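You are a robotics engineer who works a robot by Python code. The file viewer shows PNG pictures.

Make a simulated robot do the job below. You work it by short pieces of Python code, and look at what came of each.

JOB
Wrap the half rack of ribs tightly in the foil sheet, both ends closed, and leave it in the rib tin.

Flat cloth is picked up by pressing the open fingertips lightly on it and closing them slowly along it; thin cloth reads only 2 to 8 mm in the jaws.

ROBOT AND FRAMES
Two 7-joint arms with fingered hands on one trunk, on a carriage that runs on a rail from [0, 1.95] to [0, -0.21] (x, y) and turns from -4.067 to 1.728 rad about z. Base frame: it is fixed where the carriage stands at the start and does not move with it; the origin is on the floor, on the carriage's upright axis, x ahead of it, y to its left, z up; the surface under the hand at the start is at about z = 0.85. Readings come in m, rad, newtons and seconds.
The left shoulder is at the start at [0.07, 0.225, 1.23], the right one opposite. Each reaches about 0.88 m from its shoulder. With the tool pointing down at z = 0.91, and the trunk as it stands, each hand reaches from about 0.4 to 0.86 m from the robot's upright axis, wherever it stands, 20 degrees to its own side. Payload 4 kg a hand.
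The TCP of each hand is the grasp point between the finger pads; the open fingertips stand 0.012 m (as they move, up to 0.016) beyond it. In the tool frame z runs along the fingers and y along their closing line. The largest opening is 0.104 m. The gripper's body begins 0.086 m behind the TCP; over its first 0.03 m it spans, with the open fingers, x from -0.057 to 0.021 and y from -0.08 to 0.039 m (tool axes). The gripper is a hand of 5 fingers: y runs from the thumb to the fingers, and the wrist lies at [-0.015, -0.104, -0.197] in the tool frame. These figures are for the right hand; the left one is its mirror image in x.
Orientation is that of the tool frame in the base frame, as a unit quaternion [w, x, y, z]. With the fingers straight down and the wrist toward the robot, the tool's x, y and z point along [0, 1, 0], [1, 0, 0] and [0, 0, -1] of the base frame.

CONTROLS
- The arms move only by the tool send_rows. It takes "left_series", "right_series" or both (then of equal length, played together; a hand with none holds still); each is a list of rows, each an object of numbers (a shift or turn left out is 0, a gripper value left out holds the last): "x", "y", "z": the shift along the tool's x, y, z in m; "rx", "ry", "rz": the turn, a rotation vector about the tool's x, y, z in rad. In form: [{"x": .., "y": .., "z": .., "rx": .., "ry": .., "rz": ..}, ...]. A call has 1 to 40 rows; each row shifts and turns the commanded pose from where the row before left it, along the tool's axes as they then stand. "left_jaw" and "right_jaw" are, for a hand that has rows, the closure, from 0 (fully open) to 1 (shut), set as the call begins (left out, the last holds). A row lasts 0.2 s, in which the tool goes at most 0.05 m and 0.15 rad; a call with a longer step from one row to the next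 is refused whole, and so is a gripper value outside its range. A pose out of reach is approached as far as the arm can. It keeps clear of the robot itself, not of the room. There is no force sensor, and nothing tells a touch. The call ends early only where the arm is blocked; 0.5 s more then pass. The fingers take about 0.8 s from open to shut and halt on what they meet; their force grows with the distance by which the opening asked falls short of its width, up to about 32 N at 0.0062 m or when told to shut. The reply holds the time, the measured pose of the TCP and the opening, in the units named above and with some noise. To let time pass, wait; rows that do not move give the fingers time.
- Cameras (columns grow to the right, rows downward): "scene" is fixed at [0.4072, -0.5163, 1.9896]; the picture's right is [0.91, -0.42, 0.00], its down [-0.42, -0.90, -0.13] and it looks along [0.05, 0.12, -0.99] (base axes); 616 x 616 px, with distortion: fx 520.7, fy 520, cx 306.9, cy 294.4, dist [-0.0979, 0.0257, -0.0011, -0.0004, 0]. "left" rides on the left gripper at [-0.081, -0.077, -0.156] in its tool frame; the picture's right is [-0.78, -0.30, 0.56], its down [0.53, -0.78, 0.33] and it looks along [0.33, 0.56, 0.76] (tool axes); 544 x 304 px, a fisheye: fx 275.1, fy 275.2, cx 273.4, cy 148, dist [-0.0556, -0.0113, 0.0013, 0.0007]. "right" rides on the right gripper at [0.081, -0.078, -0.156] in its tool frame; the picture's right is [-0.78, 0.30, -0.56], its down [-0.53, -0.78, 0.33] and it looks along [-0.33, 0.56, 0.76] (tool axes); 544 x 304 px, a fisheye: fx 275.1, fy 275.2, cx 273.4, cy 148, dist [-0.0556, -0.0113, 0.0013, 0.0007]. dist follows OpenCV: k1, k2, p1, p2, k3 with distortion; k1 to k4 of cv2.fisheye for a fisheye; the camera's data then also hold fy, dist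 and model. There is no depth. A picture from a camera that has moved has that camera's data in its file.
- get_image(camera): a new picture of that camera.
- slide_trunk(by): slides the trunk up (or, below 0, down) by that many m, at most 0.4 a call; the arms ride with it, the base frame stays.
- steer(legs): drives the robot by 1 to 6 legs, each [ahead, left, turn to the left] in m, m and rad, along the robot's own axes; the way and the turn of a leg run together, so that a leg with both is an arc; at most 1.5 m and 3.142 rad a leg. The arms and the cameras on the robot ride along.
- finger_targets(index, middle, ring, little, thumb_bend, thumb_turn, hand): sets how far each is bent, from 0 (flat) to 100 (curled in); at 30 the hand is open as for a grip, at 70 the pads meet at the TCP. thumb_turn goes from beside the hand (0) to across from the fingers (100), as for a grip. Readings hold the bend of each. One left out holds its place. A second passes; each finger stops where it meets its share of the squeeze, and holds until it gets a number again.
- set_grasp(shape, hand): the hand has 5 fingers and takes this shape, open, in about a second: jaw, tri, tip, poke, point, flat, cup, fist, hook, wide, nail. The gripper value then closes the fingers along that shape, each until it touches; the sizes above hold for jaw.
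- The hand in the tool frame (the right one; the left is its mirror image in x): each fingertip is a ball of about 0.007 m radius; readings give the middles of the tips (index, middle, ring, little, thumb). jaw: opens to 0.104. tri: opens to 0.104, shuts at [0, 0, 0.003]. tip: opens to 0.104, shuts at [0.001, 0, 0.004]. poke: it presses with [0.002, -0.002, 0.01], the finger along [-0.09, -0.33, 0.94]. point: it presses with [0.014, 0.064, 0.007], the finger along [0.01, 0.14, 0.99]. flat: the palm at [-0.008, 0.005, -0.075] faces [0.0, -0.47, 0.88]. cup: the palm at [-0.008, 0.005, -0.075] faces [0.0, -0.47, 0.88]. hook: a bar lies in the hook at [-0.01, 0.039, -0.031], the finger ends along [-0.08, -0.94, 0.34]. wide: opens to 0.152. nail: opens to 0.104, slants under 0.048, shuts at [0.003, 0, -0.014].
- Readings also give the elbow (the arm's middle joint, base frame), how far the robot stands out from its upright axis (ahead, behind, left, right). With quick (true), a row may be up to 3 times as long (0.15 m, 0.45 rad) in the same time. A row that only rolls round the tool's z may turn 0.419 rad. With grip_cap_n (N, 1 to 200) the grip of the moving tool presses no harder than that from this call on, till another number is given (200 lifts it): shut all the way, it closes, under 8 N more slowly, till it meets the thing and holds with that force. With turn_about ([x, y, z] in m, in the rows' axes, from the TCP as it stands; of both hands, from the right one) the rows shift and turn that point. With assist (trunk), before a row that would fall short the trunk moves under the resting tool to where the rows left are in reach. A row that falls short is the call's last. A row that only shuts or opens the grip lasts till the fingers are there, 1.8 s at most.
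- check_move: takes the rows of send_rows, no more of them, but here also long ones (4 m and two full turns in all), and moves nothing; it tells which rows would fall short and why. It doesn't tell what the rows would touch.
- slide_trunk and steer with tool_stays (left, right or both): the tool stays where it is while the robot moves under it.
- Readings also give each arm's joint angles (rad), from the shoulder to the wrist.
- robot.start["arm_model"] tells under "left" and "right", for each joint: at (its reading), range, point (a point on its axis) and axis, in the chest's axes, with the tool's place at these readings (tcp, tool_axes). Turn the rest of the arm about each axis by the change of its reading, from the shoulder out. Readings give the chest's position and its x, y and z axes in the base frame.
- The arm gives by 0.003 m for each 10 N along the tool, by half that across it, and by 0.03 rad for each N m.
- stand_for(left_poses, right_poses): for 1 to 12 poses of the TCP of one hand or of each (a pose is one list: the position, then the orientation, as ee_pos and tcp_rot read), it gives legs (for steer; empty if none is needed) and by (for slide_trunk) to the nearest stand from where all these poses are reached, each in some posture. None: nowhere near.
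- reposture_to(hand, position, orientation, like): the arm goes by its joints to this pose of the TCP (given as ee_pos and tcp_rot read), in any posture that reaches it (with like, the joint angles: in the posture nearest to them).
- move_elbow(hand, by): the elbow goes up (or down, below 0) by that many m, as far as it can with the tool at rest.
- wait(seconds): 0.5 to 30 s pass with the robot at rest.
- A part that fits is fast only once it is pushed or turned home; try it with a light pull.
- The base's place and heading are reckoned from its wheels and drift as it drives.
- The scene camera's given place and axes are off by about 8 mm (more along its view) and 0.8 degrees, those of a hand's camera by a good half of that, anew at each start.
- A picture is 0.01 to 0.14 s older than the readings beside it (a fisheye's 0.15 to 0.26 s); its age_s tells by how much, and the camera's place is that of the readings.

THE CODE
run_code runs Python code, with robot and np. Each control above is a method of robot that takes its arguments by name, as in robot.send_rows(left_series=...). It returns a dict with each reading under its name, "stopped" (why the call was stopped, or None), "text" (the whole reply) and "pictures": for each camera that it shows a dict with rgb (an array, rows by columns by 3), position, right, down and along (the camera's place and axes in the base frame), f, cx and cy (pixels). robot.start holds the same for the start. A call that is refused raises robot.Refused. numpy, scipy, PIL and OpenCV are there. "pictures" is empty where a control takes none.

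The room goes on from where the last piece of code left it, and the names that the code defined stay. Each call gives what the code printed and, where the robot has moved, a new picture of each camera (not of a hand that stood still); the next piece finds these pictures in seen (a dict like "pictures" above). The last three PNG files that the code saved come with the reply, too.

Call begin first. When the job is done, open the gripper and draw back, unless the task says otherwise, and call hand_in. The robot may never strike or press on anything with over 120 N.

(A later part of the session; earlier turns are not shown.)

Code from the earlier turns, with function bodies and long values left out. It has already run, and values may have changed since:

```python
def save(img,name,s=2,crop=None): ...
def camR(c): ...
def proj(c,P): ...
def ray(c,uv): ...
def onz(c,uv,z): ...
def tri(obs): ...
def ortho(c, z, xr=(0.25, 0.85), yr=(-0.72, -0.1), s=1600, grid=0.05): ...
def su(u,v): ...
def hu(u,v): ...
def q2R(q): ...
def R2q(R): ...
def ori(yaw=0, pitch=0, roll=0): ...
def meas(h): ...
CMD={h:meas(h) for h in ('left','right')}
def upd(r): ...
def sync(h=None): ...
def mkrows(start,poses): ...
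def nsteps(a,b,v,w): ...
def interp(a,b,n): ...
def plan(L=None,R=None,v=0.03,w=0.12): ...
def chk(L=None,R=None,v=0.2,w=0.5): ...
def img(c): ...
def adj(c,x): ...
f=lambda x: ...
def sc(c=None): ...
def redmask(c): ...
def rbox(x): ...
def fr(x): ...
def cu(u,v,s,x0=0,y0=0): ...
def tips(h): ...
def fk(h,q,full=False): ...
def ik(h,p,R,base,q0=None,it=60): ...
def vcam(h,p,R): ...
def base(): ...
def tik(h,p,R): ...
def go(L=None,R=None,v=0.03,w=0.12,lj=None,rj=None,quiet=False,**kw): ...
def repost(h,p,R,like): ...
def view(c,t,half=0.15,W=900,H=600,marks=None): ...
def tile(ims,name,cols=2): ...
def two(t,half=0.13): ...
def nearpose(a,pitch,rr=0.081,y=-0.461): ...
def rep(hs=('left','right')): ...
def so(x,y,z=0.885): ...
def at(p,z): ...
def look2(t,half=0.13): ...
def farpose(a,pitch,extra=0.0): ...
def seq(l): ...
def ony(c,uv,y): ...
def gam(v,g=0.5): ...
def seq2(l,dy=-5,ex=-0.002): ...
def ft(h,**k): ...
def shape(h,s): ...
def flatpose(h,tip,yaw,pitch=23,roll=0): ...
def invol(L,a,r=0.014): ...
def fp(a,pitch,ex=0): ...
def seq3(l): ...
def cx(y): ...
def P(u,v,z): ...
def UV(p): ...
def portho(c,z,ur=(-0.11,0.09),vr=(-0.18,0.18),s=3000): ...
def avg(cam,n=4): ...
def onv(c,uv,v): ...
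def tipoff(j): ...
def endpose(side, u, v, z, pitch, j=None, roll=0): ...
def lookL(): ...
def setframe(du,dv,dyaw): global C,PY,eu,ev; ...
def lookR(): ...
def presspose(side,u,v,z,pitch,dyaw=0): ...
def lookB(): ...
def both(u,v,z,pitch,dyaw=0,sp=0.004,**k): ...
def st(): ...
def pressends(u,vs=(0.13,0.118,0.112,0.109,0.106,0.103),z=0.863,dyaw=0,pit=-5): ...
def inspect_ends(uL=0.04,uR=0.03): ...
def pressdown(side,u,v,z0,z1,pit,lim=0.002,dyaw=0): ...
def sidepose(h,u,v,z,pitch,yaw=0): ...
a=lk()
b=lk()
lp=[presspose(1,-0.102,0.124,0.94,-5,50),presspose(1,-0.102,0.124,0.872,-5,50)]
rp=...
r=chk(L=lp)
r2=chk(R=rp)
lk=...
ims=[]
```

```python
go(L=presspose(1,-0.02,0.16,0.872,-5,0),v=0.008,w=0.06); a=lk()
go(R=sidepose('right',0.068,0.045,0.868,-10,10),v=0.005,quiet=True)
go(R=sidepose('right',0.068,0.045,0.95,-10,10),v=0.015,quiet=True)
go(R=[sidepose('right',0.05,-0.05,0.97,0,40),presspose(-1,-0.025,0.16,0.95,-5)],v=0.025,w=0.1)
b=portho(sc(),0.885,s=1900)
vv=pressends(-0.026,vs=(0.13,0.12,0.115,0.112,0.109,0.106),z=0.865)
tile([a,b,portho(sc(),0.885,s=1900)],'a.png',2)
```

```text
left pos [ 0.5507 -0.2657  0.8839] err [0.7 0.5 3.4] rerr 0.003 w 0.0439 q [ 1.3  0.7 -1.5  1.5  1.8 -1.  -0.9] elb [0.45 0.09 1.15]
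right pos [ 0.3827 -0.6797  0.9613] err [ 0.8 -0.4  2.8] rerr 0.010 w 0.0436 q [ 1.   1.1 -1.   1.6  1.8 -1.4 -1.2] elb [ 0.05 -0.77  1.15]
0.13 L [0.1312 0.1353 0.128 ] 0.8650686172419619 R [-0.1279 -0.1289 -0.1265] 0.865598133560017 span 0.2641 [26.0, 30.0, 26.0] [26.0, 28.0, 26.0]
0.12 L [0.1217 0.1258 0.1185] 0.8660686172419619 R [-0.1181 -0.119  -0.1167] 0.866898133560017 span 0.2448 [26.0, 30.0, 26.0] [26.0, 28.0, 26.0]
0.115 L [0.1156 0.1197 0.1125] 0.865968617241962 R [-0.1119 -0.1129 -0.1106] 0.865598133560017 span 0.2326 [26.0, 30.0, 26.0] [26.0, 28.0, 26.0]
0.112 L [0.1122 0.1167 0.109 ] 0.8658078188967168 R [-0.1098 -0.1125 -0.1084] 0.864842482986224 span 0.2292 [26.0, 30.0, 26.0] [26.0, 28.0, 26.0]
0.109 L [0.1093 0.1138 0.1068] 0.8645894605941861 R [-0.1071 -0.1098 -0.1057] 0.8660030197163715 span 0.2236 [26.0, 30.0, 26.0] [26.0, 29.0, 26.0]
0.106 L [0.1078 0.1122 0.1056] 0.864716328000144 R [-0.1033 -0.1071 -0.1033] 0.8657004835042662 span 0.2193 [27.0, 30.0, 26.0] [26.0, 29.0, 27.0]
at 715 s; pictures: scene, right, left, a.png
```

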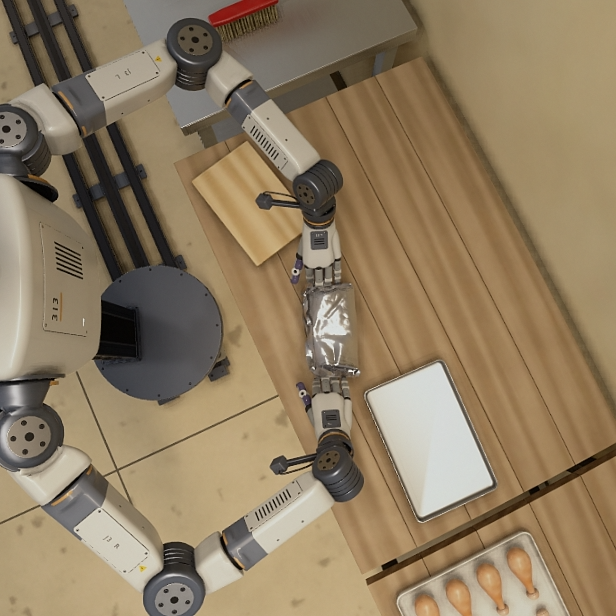

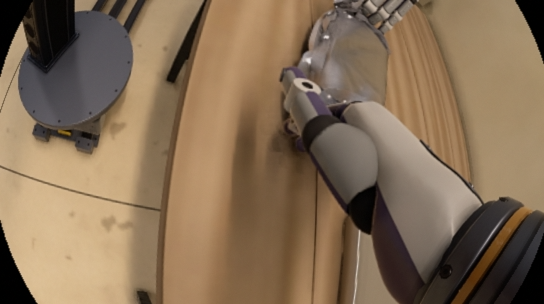

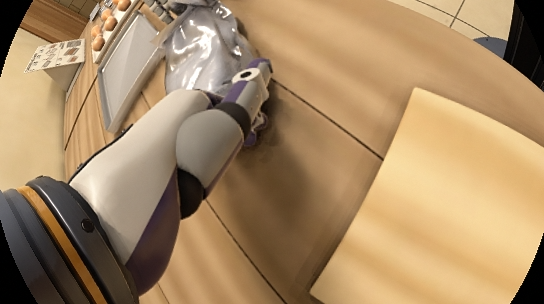

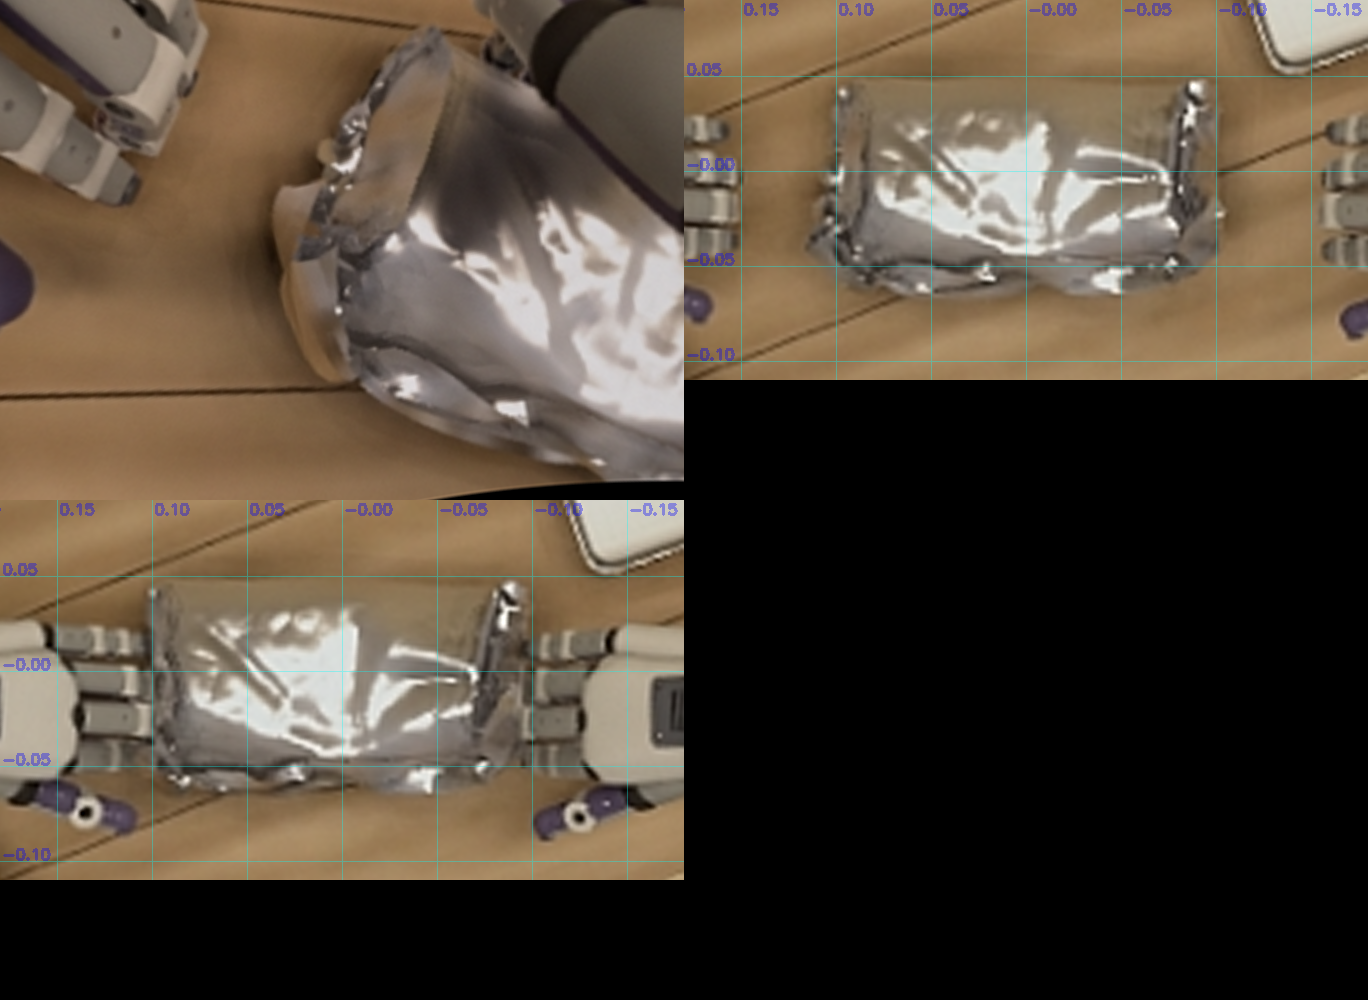

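```python
u=-0.026
for vv,zz,pit in [(0.106,0.868,8),(0.108,0.882,0),(0.107,0.893,-5),(0.100,0.901,-5),(0.088,0.902,-5),(0.084,0.898,-5)]:
    both(u,vv,zz,pit,quiet=True,sp=0.003); print(vv,zz,end=' '); st()
both(u,0.084,0.94,-5,quiet=True,sp=0.008)
def closeL():
    t1=presspose(1,0.05,0.09,0.945,30); t2=presspose(1,0.075,0.025,0.936,41)
    r=robot.check_move(left_series=mkrows(CMD['left'],plan(L=[t1,t2],v=0.2,w=0.5)['left']))
    assert 'every row' in r['text'], r['text']
    go(L=[t1,t2],v=0.02,w=0.1)
    c1=avg('left',6); return view(c1,P(-0.005,0.10,0.875),0.07,900,560)
go(R=[presspose(-1,0.0,0.16,0.945,10),presspose(-1,0.005,0.165,0.925,40)],v=0.02,w=0.1)
v1=closeL()
tile([v1,view(avg('right'),P(-0.01,-0.11,0.88),0.07,900,560),portho(avg('scene'),0.885,s=2500)],'a.png',2)
```

```text
0.106 0.868 L [0.1073 0.111  0.1065] 0.8670770045056295 R [-0.1038 -0.1043 -0.1032] 0.8673811112522771 span 0.2153 [26.0, 30.0, 26.0] [26.0, 28.0, 26.0]
0.108 0.882 L [0.1087 0.113  0.1076] 0.8825383506761448 R [-0.105  -0.106  -0.1042] 0.8844363015238909 span 0.2190 [26.0, 30.0, 26.0] [26.0, 28.0, 26.0]
0.107 0.893 L [0.1077 0.1123 0.1065] 0.8932114189206071 R [-0.1047 -0.1061 -0.1039] 0.8948709350946973 span 0.2183 [26.0, 30.0, 26.0] [26.0, 28.0, 26.0]
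0.1 0.901 L [0.1015 0.106  0.1003] 0.9023134102442643 R [-0.0985 -0.0999 -0.0976] 0.9027709350946973 span 0.2059 [26.0, 30.0, 26.0] [26.0, 28.0, 26.0]
0.088 0.902 L [0.0876 0.0921 0.0864] 0.9026134102442642 R [-0.0854 -0.087  -0.0844] 0.9026941116162298 span 0.1791 [26.0, 30.0, 26.0] [26.0, 28.0, 26.0]
0.084 0.898 L [0.0847 0.0893 0.0835] 0.899711418920607 R [-0.0832 -0.0849 -0.0823] 0.8990142368884974 span 0.1741 [26.0, 30.0, 26.0] [26.0, 28.0, 26.0]
right pos [ 0.4126 -0.6812  0.8882] err [0.1 2.2 1.7] rerr 0.005 w 0.0436 q [ 0.8  0.8 -0.8  0.8  2.4 -1.6 -1.8] elb [ 0.09 -0.72  1.06]
left pos [ 0.5845 -0.4386  0.8978] err [0.4 0.2 1.2] rerr 0.011 w 0.0439 q [ 1.   0.2 -1.1  0.7  2.4 -1.2 -1.7] elb [ 0.43 -0.06  1.06]
at 731 s; pictures: scene, right, left, a.png
```

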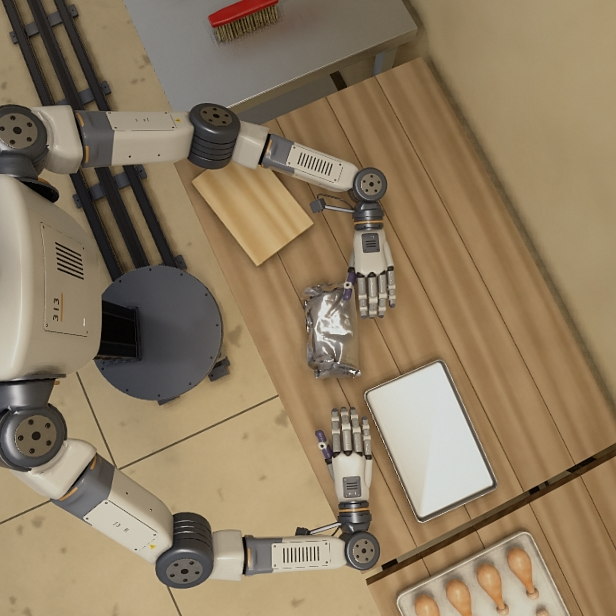

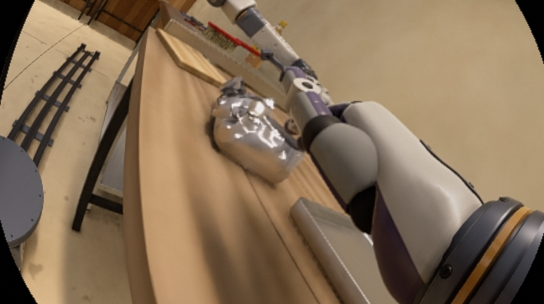

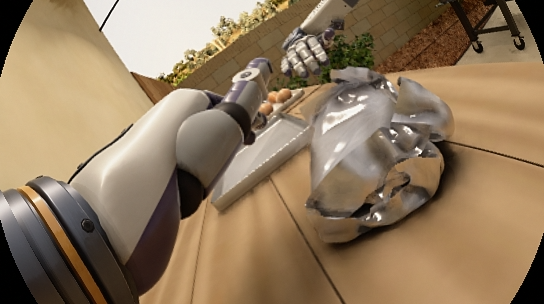

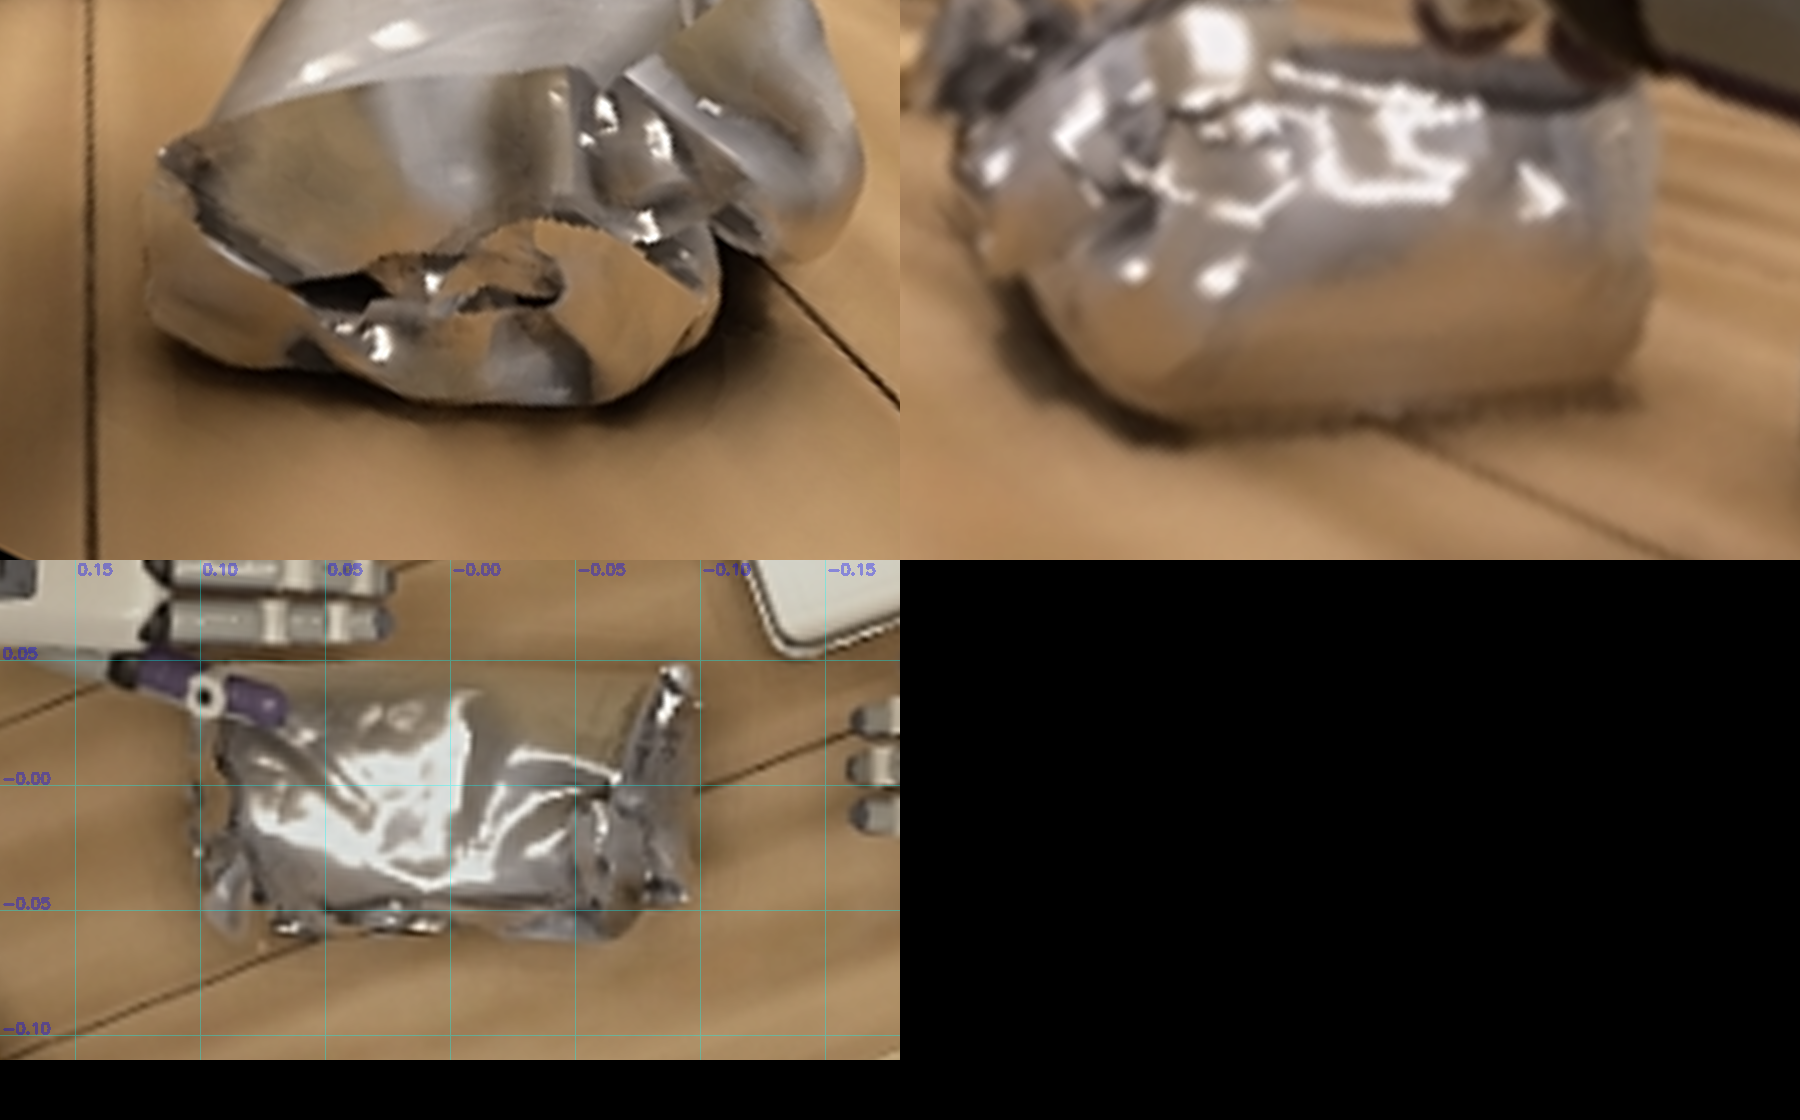

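```python
ft('left',middle=26)
u=0.010
go(L=[presspose(1,0.04,0.08,0.95,25),presspose(1,u,0.13,0.935,15),presspose(1,u,0.125,0.893,15)],R=[presspose(-1,u,0.15,0.90,5),presspose(-1,u,0.13,0.866,0),presspose(-1,u,0.112,0.866,0)],v=0.015,w=0.1)
def LR(vl,zl,pl,vr,sp=0.002):
    go(L=presspose(1,u,vl,zl,pl),R=presspose(-1,u,vr,0.866,0),v=sp,w=0.05,quiet=True); print(vl,zl,end=' '); st()
LR(0.110,0.893,15,0.108,0.004)
LR(0.102,0.892,15,0.106)
LR(0.101,0.886,15,0.105)
LR(0.102,0.880,15,0.105)
LR(0.103,0.874,15,0.105)
tile(lookB()+[portho(sc(),0.885,s=1900)],'a.png',2)
```

```text
left [26.0, 26.0, 26.0, 21.0, 34.0, 18.0] [[-0.0064, 0.0633, 0.0007], [0.0109, 0.0643, 0.0031], [0.0273, 0.066, -0.0015], [0.0499, 0.0612, -0.0233], [-0.0406, 0.0562, -0.0472]]
left pos [ 0.5644 -0.3087  0.8828] err [-0.4  1.9  3.3] rerr 0.010 w 0.0439 q [ 1.1  0.6 -1.3  1.3  2.1 -1.  -1.3] elb [0.44 0.07 1.1 ]
right pos [ 0.431  -0.6445  0.8697] err [-0.9  3.5  0.7] rerr 0.010 w 0.0436 q [ 0.9  0.9 -1.1  1.4  1.8 -1.3 -1.3] elb [ 0.09 -0.75  1.1 ]
0.11 0.893 L [0.1112 0.1097 0.1093] 0.8948185724372861 R [-0.1044 -0.1054 -0.1036] 0.8674456797329442 span 0.2151 [26.0, 26.0, 26.0] [26.0, 28.0, 26.0]
0.102 0.892 L [0.1019 0.1005 0.1001] 0.8944185724372861 R [-0.1025 -0.1056 -0.1017] 0.8676655924360088 span 0.2060 [26.0, 26.0, 26.0] [26.0, 28.0, 26.0]
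0.101 0.886 L [0.1004 0.0989 0.0985] 0.8888185724372861 R [-0.1021 -0.1051 -0.1013] 0.8676655924360088 span 0.2040 [26.0, 26.0, 26.0] [26.0, 28.0, 26.0]
0.102 0.88 L [0.1018 0.0998 0.1006] 0.8841146015142518 R [-0.1026 -0.1056 -0.1018] 0.8688088623940688 span 0.2054 [26.0, 26.0, 26.0] [26.0, 28.0, 26.0]
0.103 0.874 L [0.1034 0.1021 0.1024] 0.8785978603896233 R [-0.1027 -0.1057 -0.1019] 0.8687655924360089 span 0.2078 [26.0, 27.0, 26.0] [26.0, 28.0, 26.0]
at 741 s; pictures: scene, right, left, a.png
```

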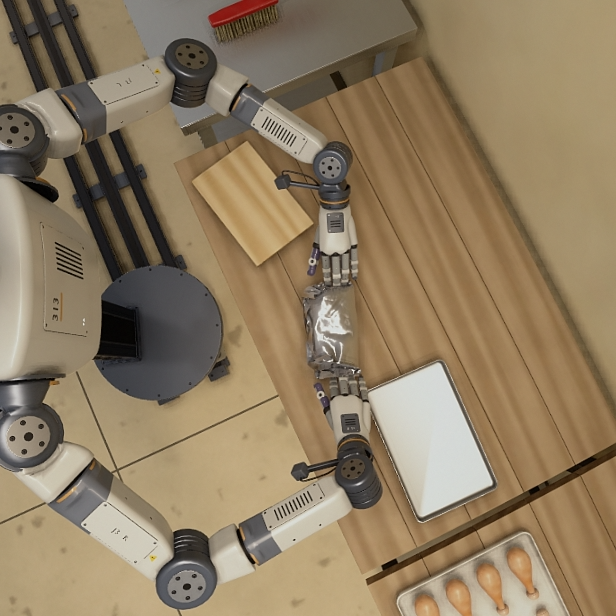

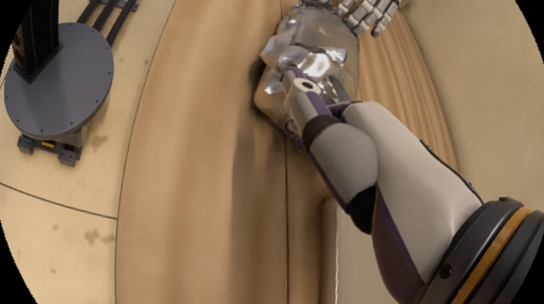

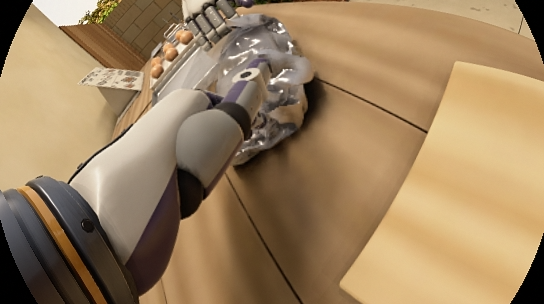

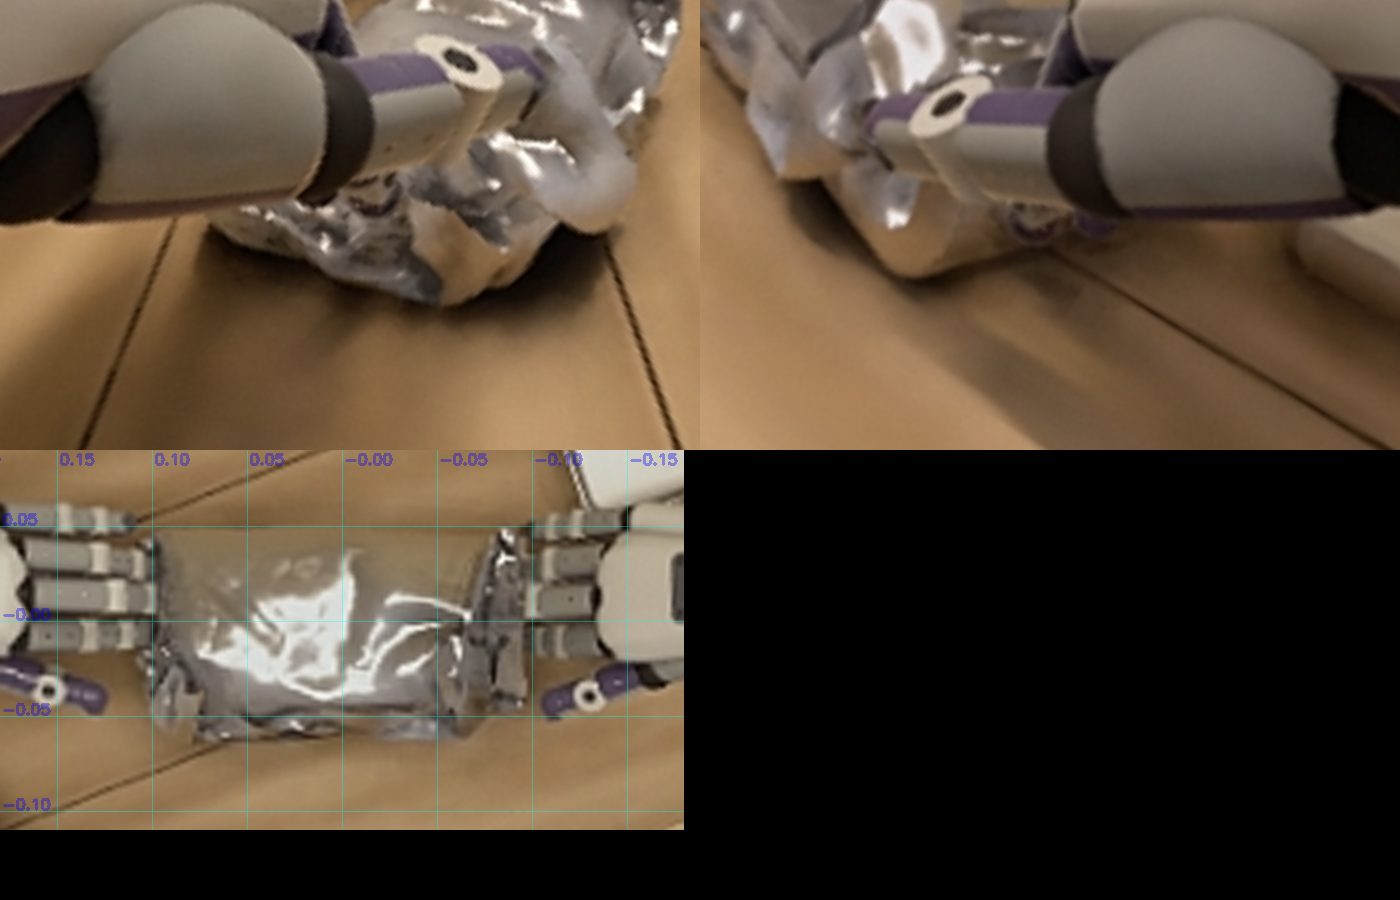

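```python
go(L=presspose(1,u,0.135,0.876,15),R=presspose(-1,u-0.01,0.135,0.868,0),v=0.005,quiet=True)
go(L=presspose(1,u,0.14,0.94,15),v=0.015,quiet=True)
v2=closeL()
tile([v1,v2],'a.png',2)
```

```text
left pos [ 0.5847 -0.4393  0.8973] err [ 0.6 -0.5  0.7] rerr 0.009 w 0.0439 q [ 1.   0.2 -1.1  0.7  2.4 -1.2 -1.7] elb [ 0.43 -0.06  1.06]
at 746 s; pictures: scene, right, left, a.png
```

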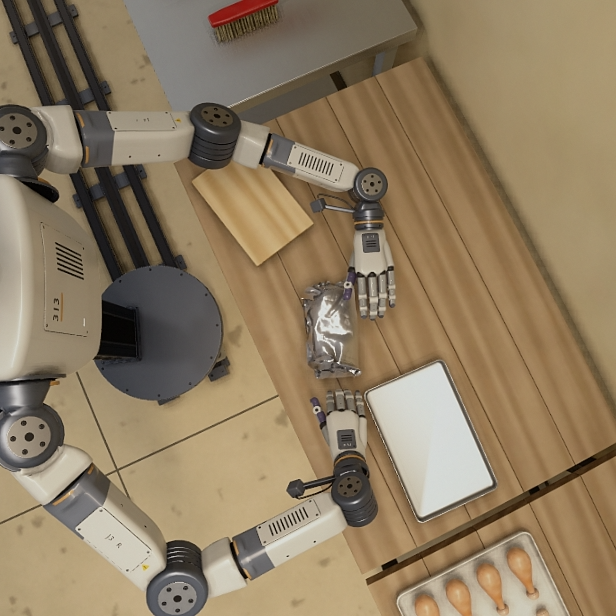

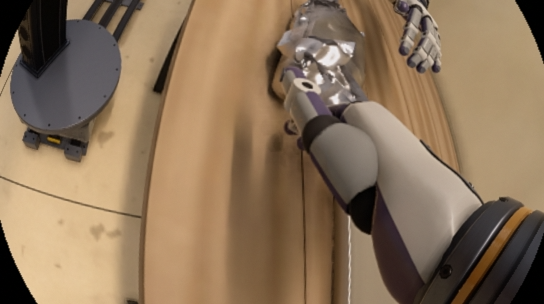

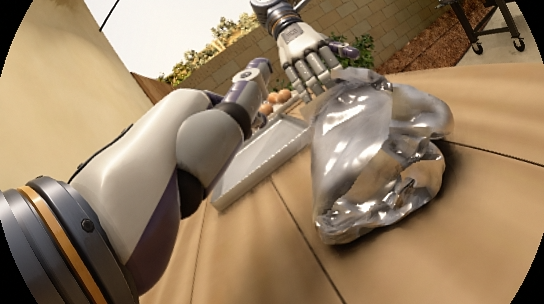

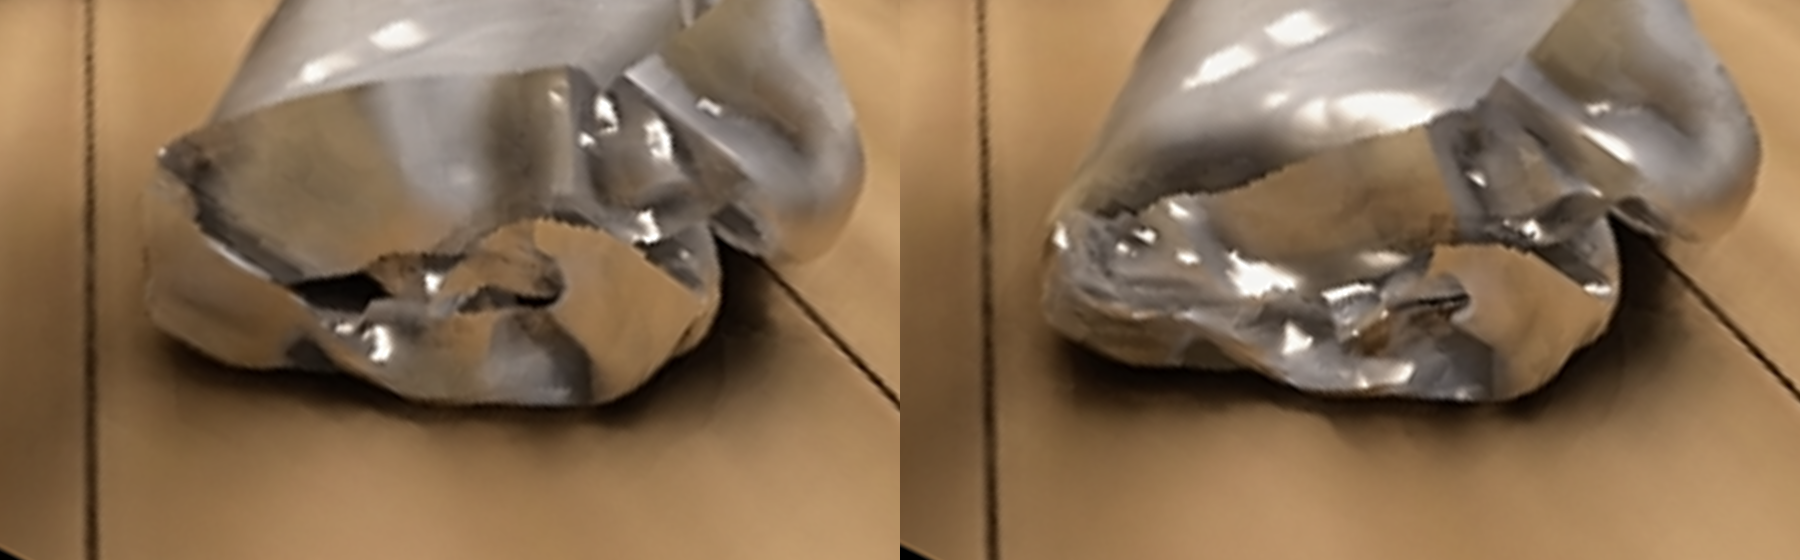

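```python
go(L=[presspose(1,0.04,0.08,0.95,25),presspose(1,0.0,0.15,0.94,0)],v=0.02,w=0.1,quiet=True)
vv=pressends(0.002,vs=(0.125,0.115,0.111,0.108,0.105),z=0.865,pit=-2)
both(0.002,0.14,0.867,-2,quiet=True,sp=0.006)
go(L=presspose(1,0.01,0.17,0.92,20),R=presspose(-1,-0.005,0.17,0.92,20),v=0.02,w=0.1,quiet=True)
go(L=presspose(1,0.03,0.14,0.92,46),R=presspose(-1,0.0,0.15,0.922,46),v=0.02,w=0.1)
a=avg('left',6); b=avg('right',6); print(UV(a['position']),UV(b['position']))
tile([view(a,P(-0.005,0.10,0.875),0.07,900,560),view(b,P(-0.01,-0.10,0.88),0.07,900,560),portho(avg('scene'),0.885,s=2500)],'a.png',2)
```

```text
0.125 L [0.1232 0.1226 0.1215] 0.8655644181344442 R [-0.1219 -0.1225 -0.121 ] 0.8646015953954764 span 0.2450 [26.0, 26.0, 26.0] [26.0, 28.0, 26.0]
0.115 L [0.1118 0.1112 0.1101] 0.8661644181344442 R [-0.1122 -0.1128 -0.1113] 0.8658015953954764 span 0.2239 [26.0, 26.0, 26.0] [26.0, 28.0, 26.0]
0.111 L [0.1106 0.1085 0.1084] 0.8666644181344442 R [-0.1072 -0.1078 -0.1064] 0.8660015953954764 span 0.2163 [26.0, 26.0, 26.0] [26.0, 28.0, 26.0]
0.108 L [0.1063 0.1039 0.1041] 0.8644512209796821 R [-0.105  -0.1056 -0.1042] 0.8651015953954765 span 0.2095 [26.0, 27.0, 26.0] [26.0, 28.0, 26.0]
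0.105 L [0.1055 0.1059 0.103 ] 0.8660874861894748 R [-0.1026 -0.1059 -0.1029] 0.8663366313889572 span 0.2118 [27.0, 28.0, 26.0] [26.0, 29.0, 27.0]
left pos [ 0.5817 -0.3187  0.8796] err [-1.4  0.   3.2] rerr 0.006 w 0.044 q [ 0.9  0.5 -1.   0.8  2.5 -1.3 -1.8] elb [0.41 0.04 1.04]
right pos [ 0.4152 -0.6603  0.8801] err [0.2 3.3 1.7] rerr 0.007 w 0.0436 q [ 0.7  0.8 -0.8  0.8  2.5 -1.6 -1.9] elb [ 0.09 -0.71  1.05]
[[-0.0623  0.3522  0.9312]] [[-0.0936 -0.3601  0.9318]]
at 761 s; pictures: scene, right, left, a.png
```

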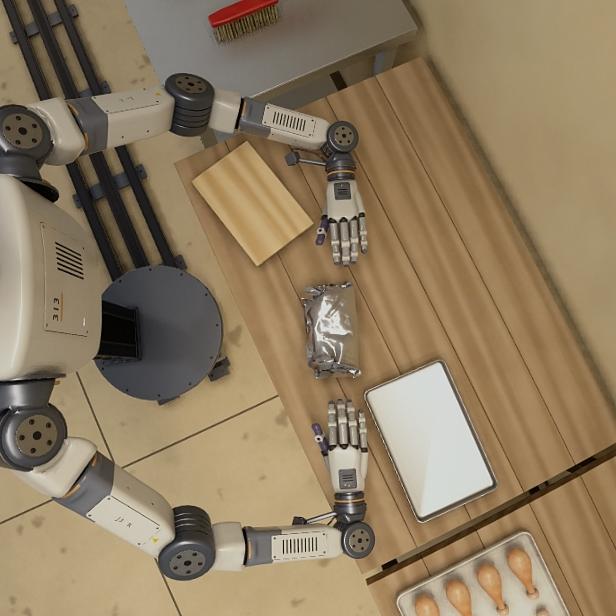

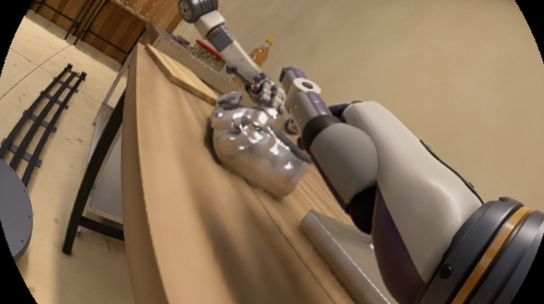

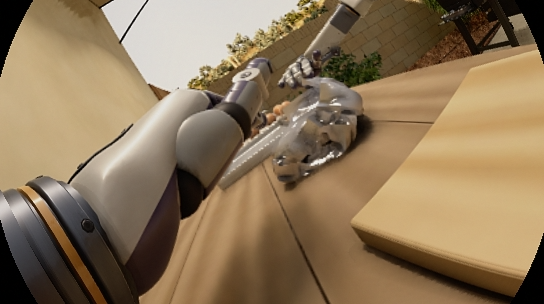

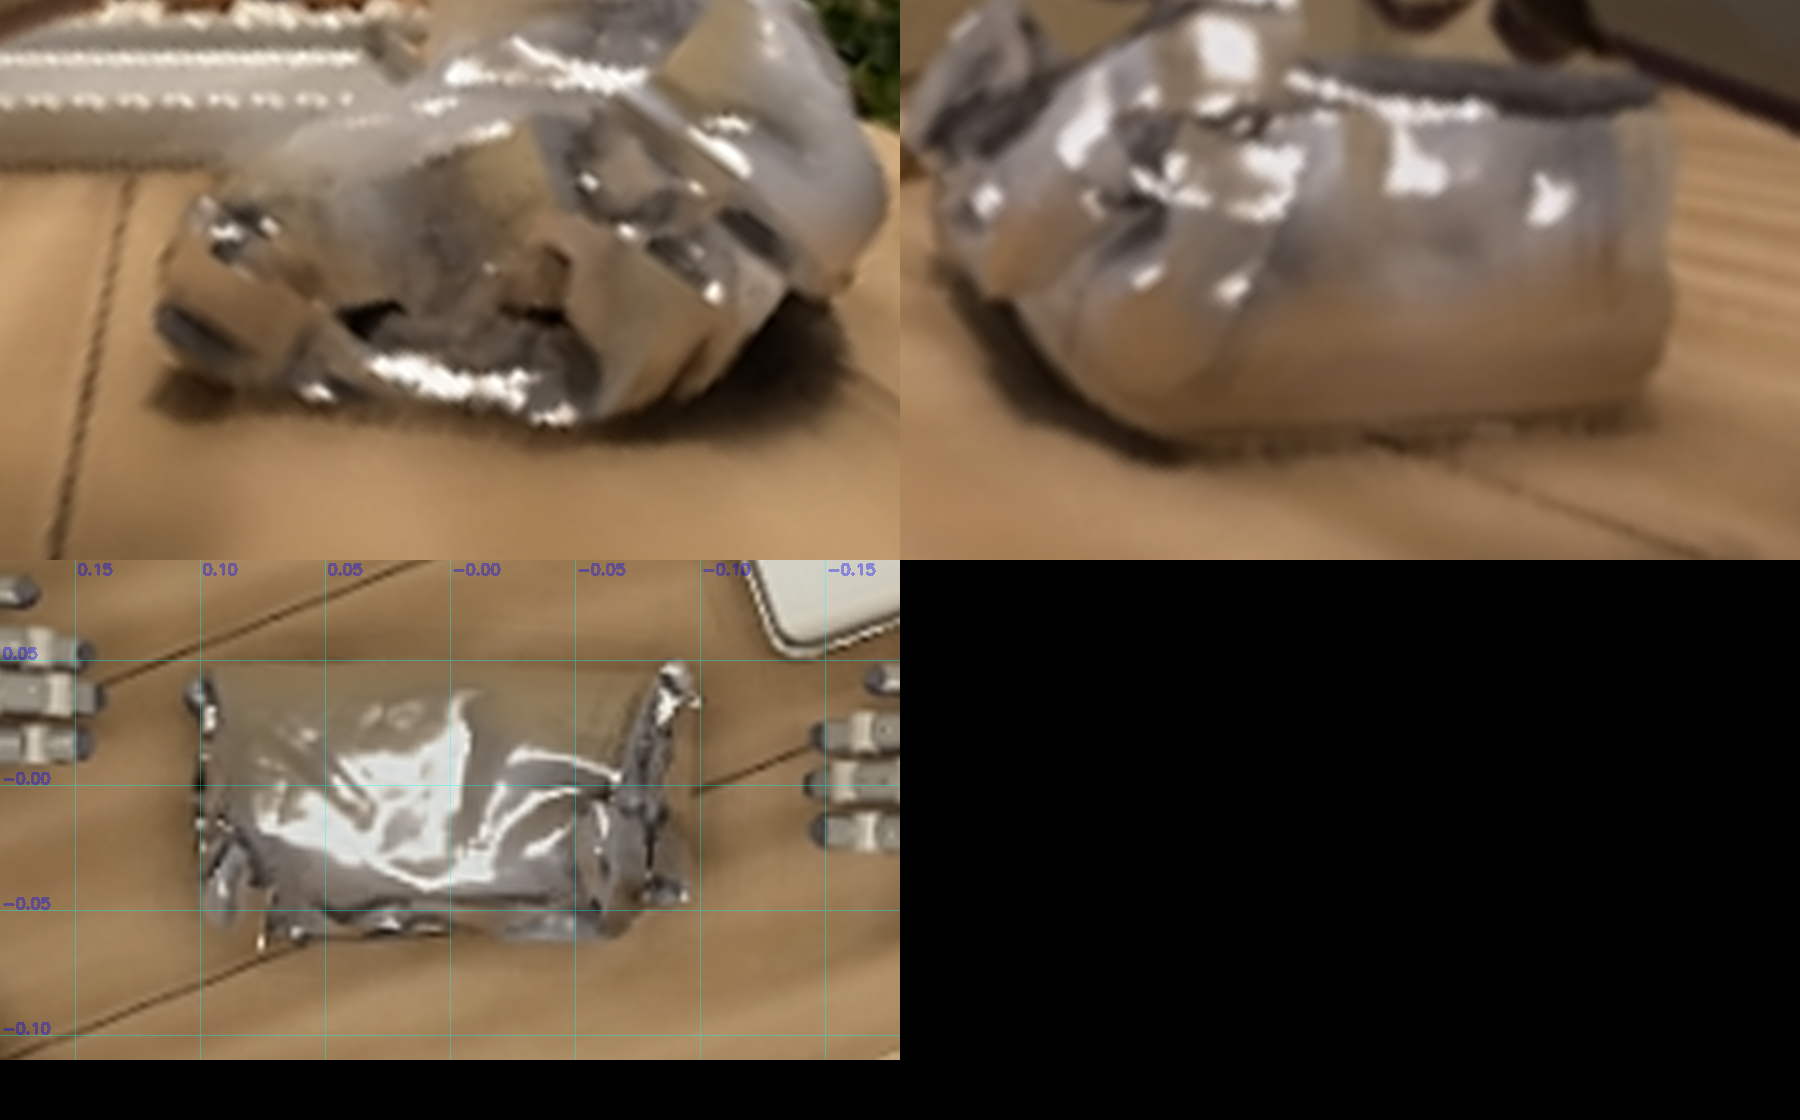

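```python
go(L=presspose(1,0.02,0.12,0.935,15),R=presspose(-1,0.0,0.12,0.935,15),v=0.02,w=0.1,quiet=True)
def pat(u,vl,vr,z,pit=10,up=0.925):
    go(L=presspose(1,u,vl,up,pit),R=presspose(-1,u,vr,up,pit),v=0.02,w=0.1,quiet=True)
    go(L=[presspose(1,u,vl,z+0.008,pit),presspose(1,u,vl,z,pit)],R=[presspose(-1,u,vr,z+0.008,pit),presspose(-1,u,vr,z,pit)],v=0.008,quiet=True)
    a=UV(tips('left'));b=UV(tips('right')); print(u,vl,vr,z,a[:3,2],b[:3,2])
    go(L=presspose(1,u,vl,up,pit),R=presspose(-1,u,vr,up,pit),v=0.015,quiet=True)
for vl,vr in [(0.075,0.08),(0.05,0.055),(0.022,0.025)]:
    pat(0.016,vl,vr,0.893)
    pat(-0.022,vl,vr,0.894)
go(L=presspose(1,0.01,0.17,0.94,20),R=presspose(-1,-0.005,0.17,0.94,20),v=0.02,w=0.1,quiet=True)
go(L=presspose(1,0.03,0.14,0.92,46),R=presspose(-1,0.0,0.15,0.922,46),v=0.02,w=0.1)
a=avg('left',6); b=avg('right',6)
tile([view(a,P(-0.005,0.10,0.885),0.08,900,560),view(b,P(-0.01,-0.10,0.885),0.08,900,560),portho(avg('scene'),0.885,s=2500)],'a.png',2)
```

```text
0.016 0.075 0.08 0.893 [0.8977 0.8959 0.9006] [0.8971 0.8934 0.899 ]
-0.022 0.075 0.08 0.894 [0.8987 0.8969 0.9017] [0.8985 0.896  0.9006]
0.016 0.05 0.055 0.893 [0.8972 0.8954 0.9002] [0.8976 0.8947 0.8997]
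-0.022 0.05 0.055 0.894 [0.8982 0.8964 0.9012] [0.8977 0.8957 0.8998]
0.016 0.022 0.025 0.893 [0.8954 0.8936 0.8984] [0.8974 0.8937 0.8995]
-0.022 0.022 0.025 0.894 [0.8975 0.8957 0.9005] [0.898  0.8944 0.9001]
left pos [ 0.5802 -0.3189  0.8773] err [-2.9 -0.2  0.9] rerr 0.010 w 0.044 q [ 0.9  0.5 -1.   0.9  2.5 -1.3 -1.8] elb [0.42 0.04 1.03]
right pos [ 0.4156 -0.6603  0.8795] err [0.6 3.3 1.1] rerr 0.007 w 0.0436 q [ 0.7  0.8 -0.8  0.8  2.5 -1.6 -1.9] elb [ 0.09 -0.71  1.05]
at 787 s; pictures: scene, a.png
```

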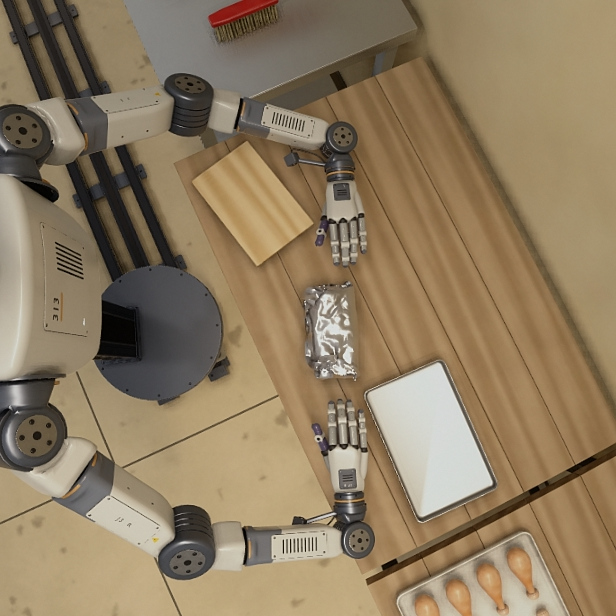

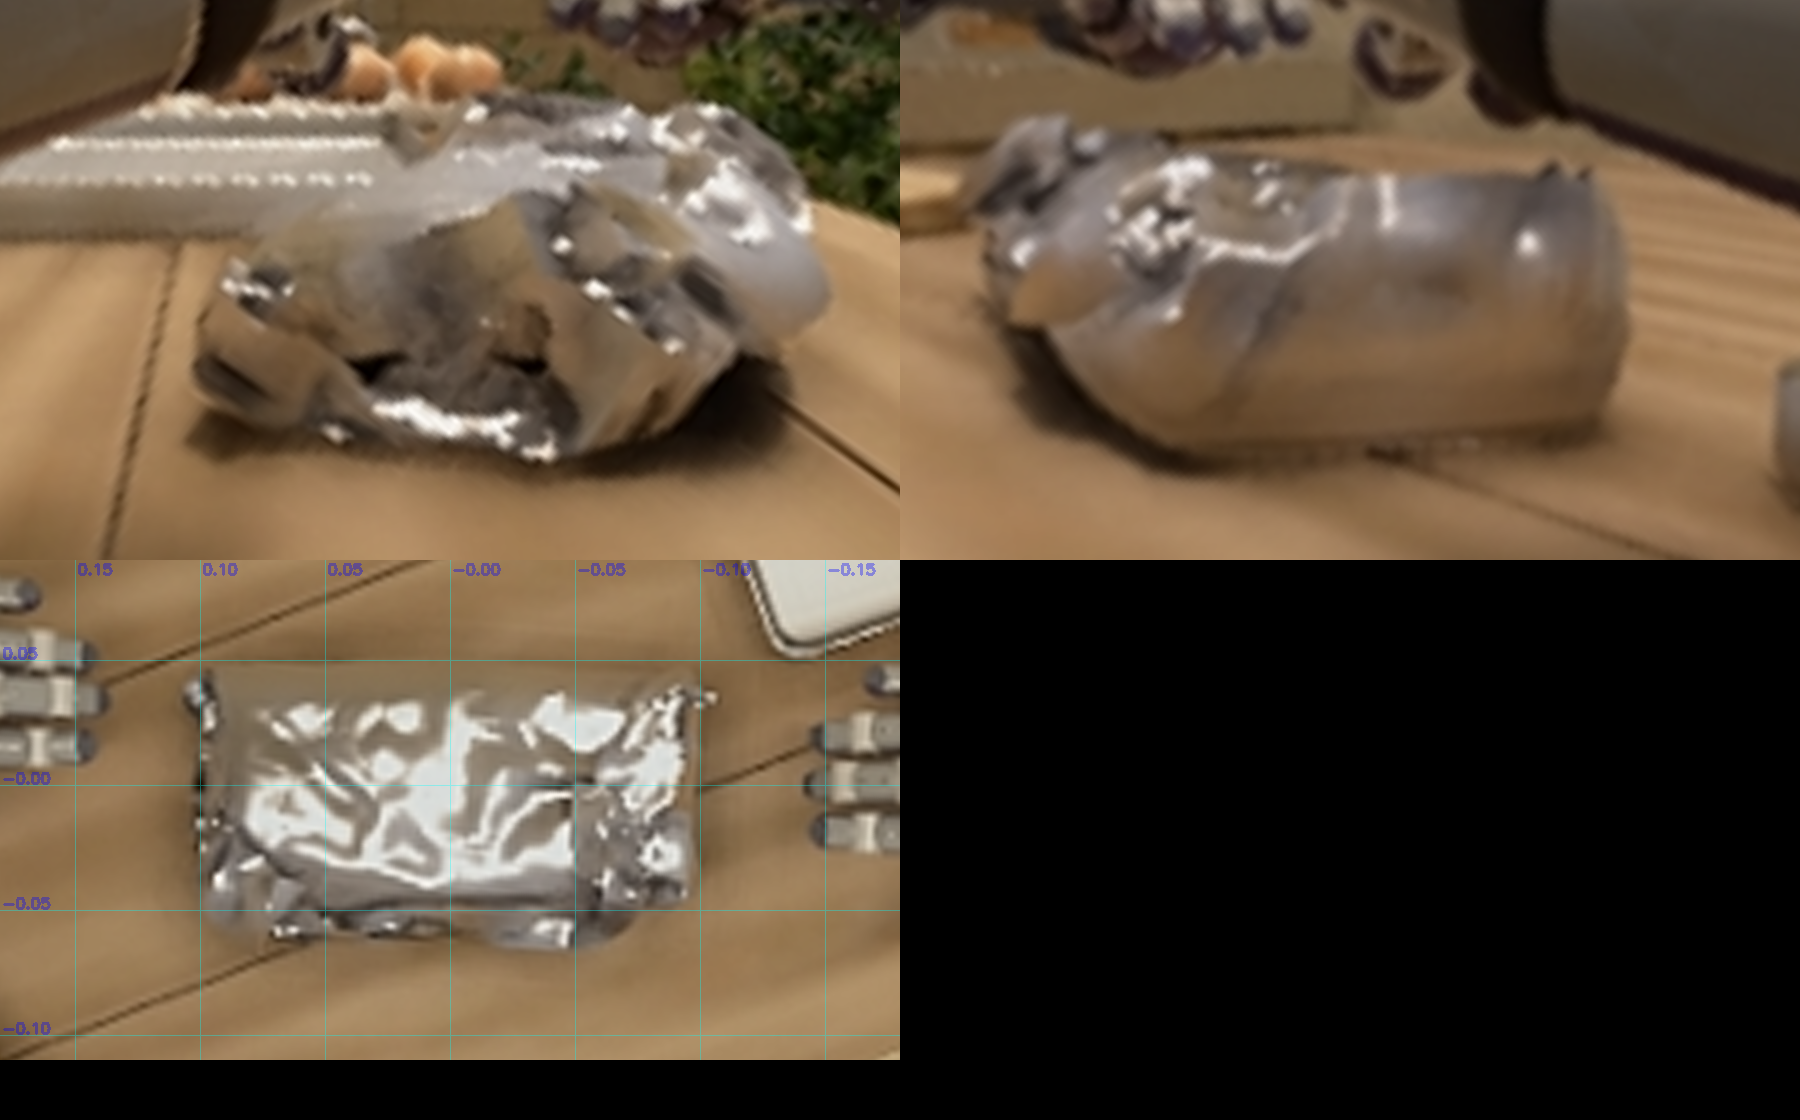

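```python
rp=[presspose(-1,-0.02,0.14,0.96,15),sidepose('right',0.02,-0.08,0.965,10,40),sidepose('right',0.06,-0.09,0.945,30,0)]
r=chk(R=rp)
if 'every row' in r['text']:
    go(L=presspose(1,0.02,0.19,0.96,20),R=rp,v=0.025,w=0.1)
    a=avg('right',6); print(UV(a['position']))
    tile([view(a,P(-0.04,0.0,0.875),0.125,1400,700)],'a.png',1)
```

```text
every row is in reach
right fingertips at the last pose, as now bent (base frame): [[0.526, -0.571, 0.95], [0.519, -0.588, 0.945], [0.513, -0.605, 0.951], [0.493, -0.619, 0.97], [0.509, -0.528, 0.986]]
left pos [ 0.5952 -0.2565  0.9428] err [-2.2 -1.4  1.7] rerr 0.010 w 0.044 q [ 1.1  0.7 -1.2  1.3  2.2 -1.2 -1.4] elb [0.44 0.11 1.11]
right pos [ 0.47   -0.5578  0.9172] err [-1.4  2.   1.4] rerr 0.003 w 0.0436 q [ 0.5  0.8 -1.   2.1 -0.2 -1.2  1.3] elb [ 0.04 -0.7   1.01]
[[-0.1437  0.0028  1.0141]]
at 792 s; pictures: scene, right, left, a.png
```

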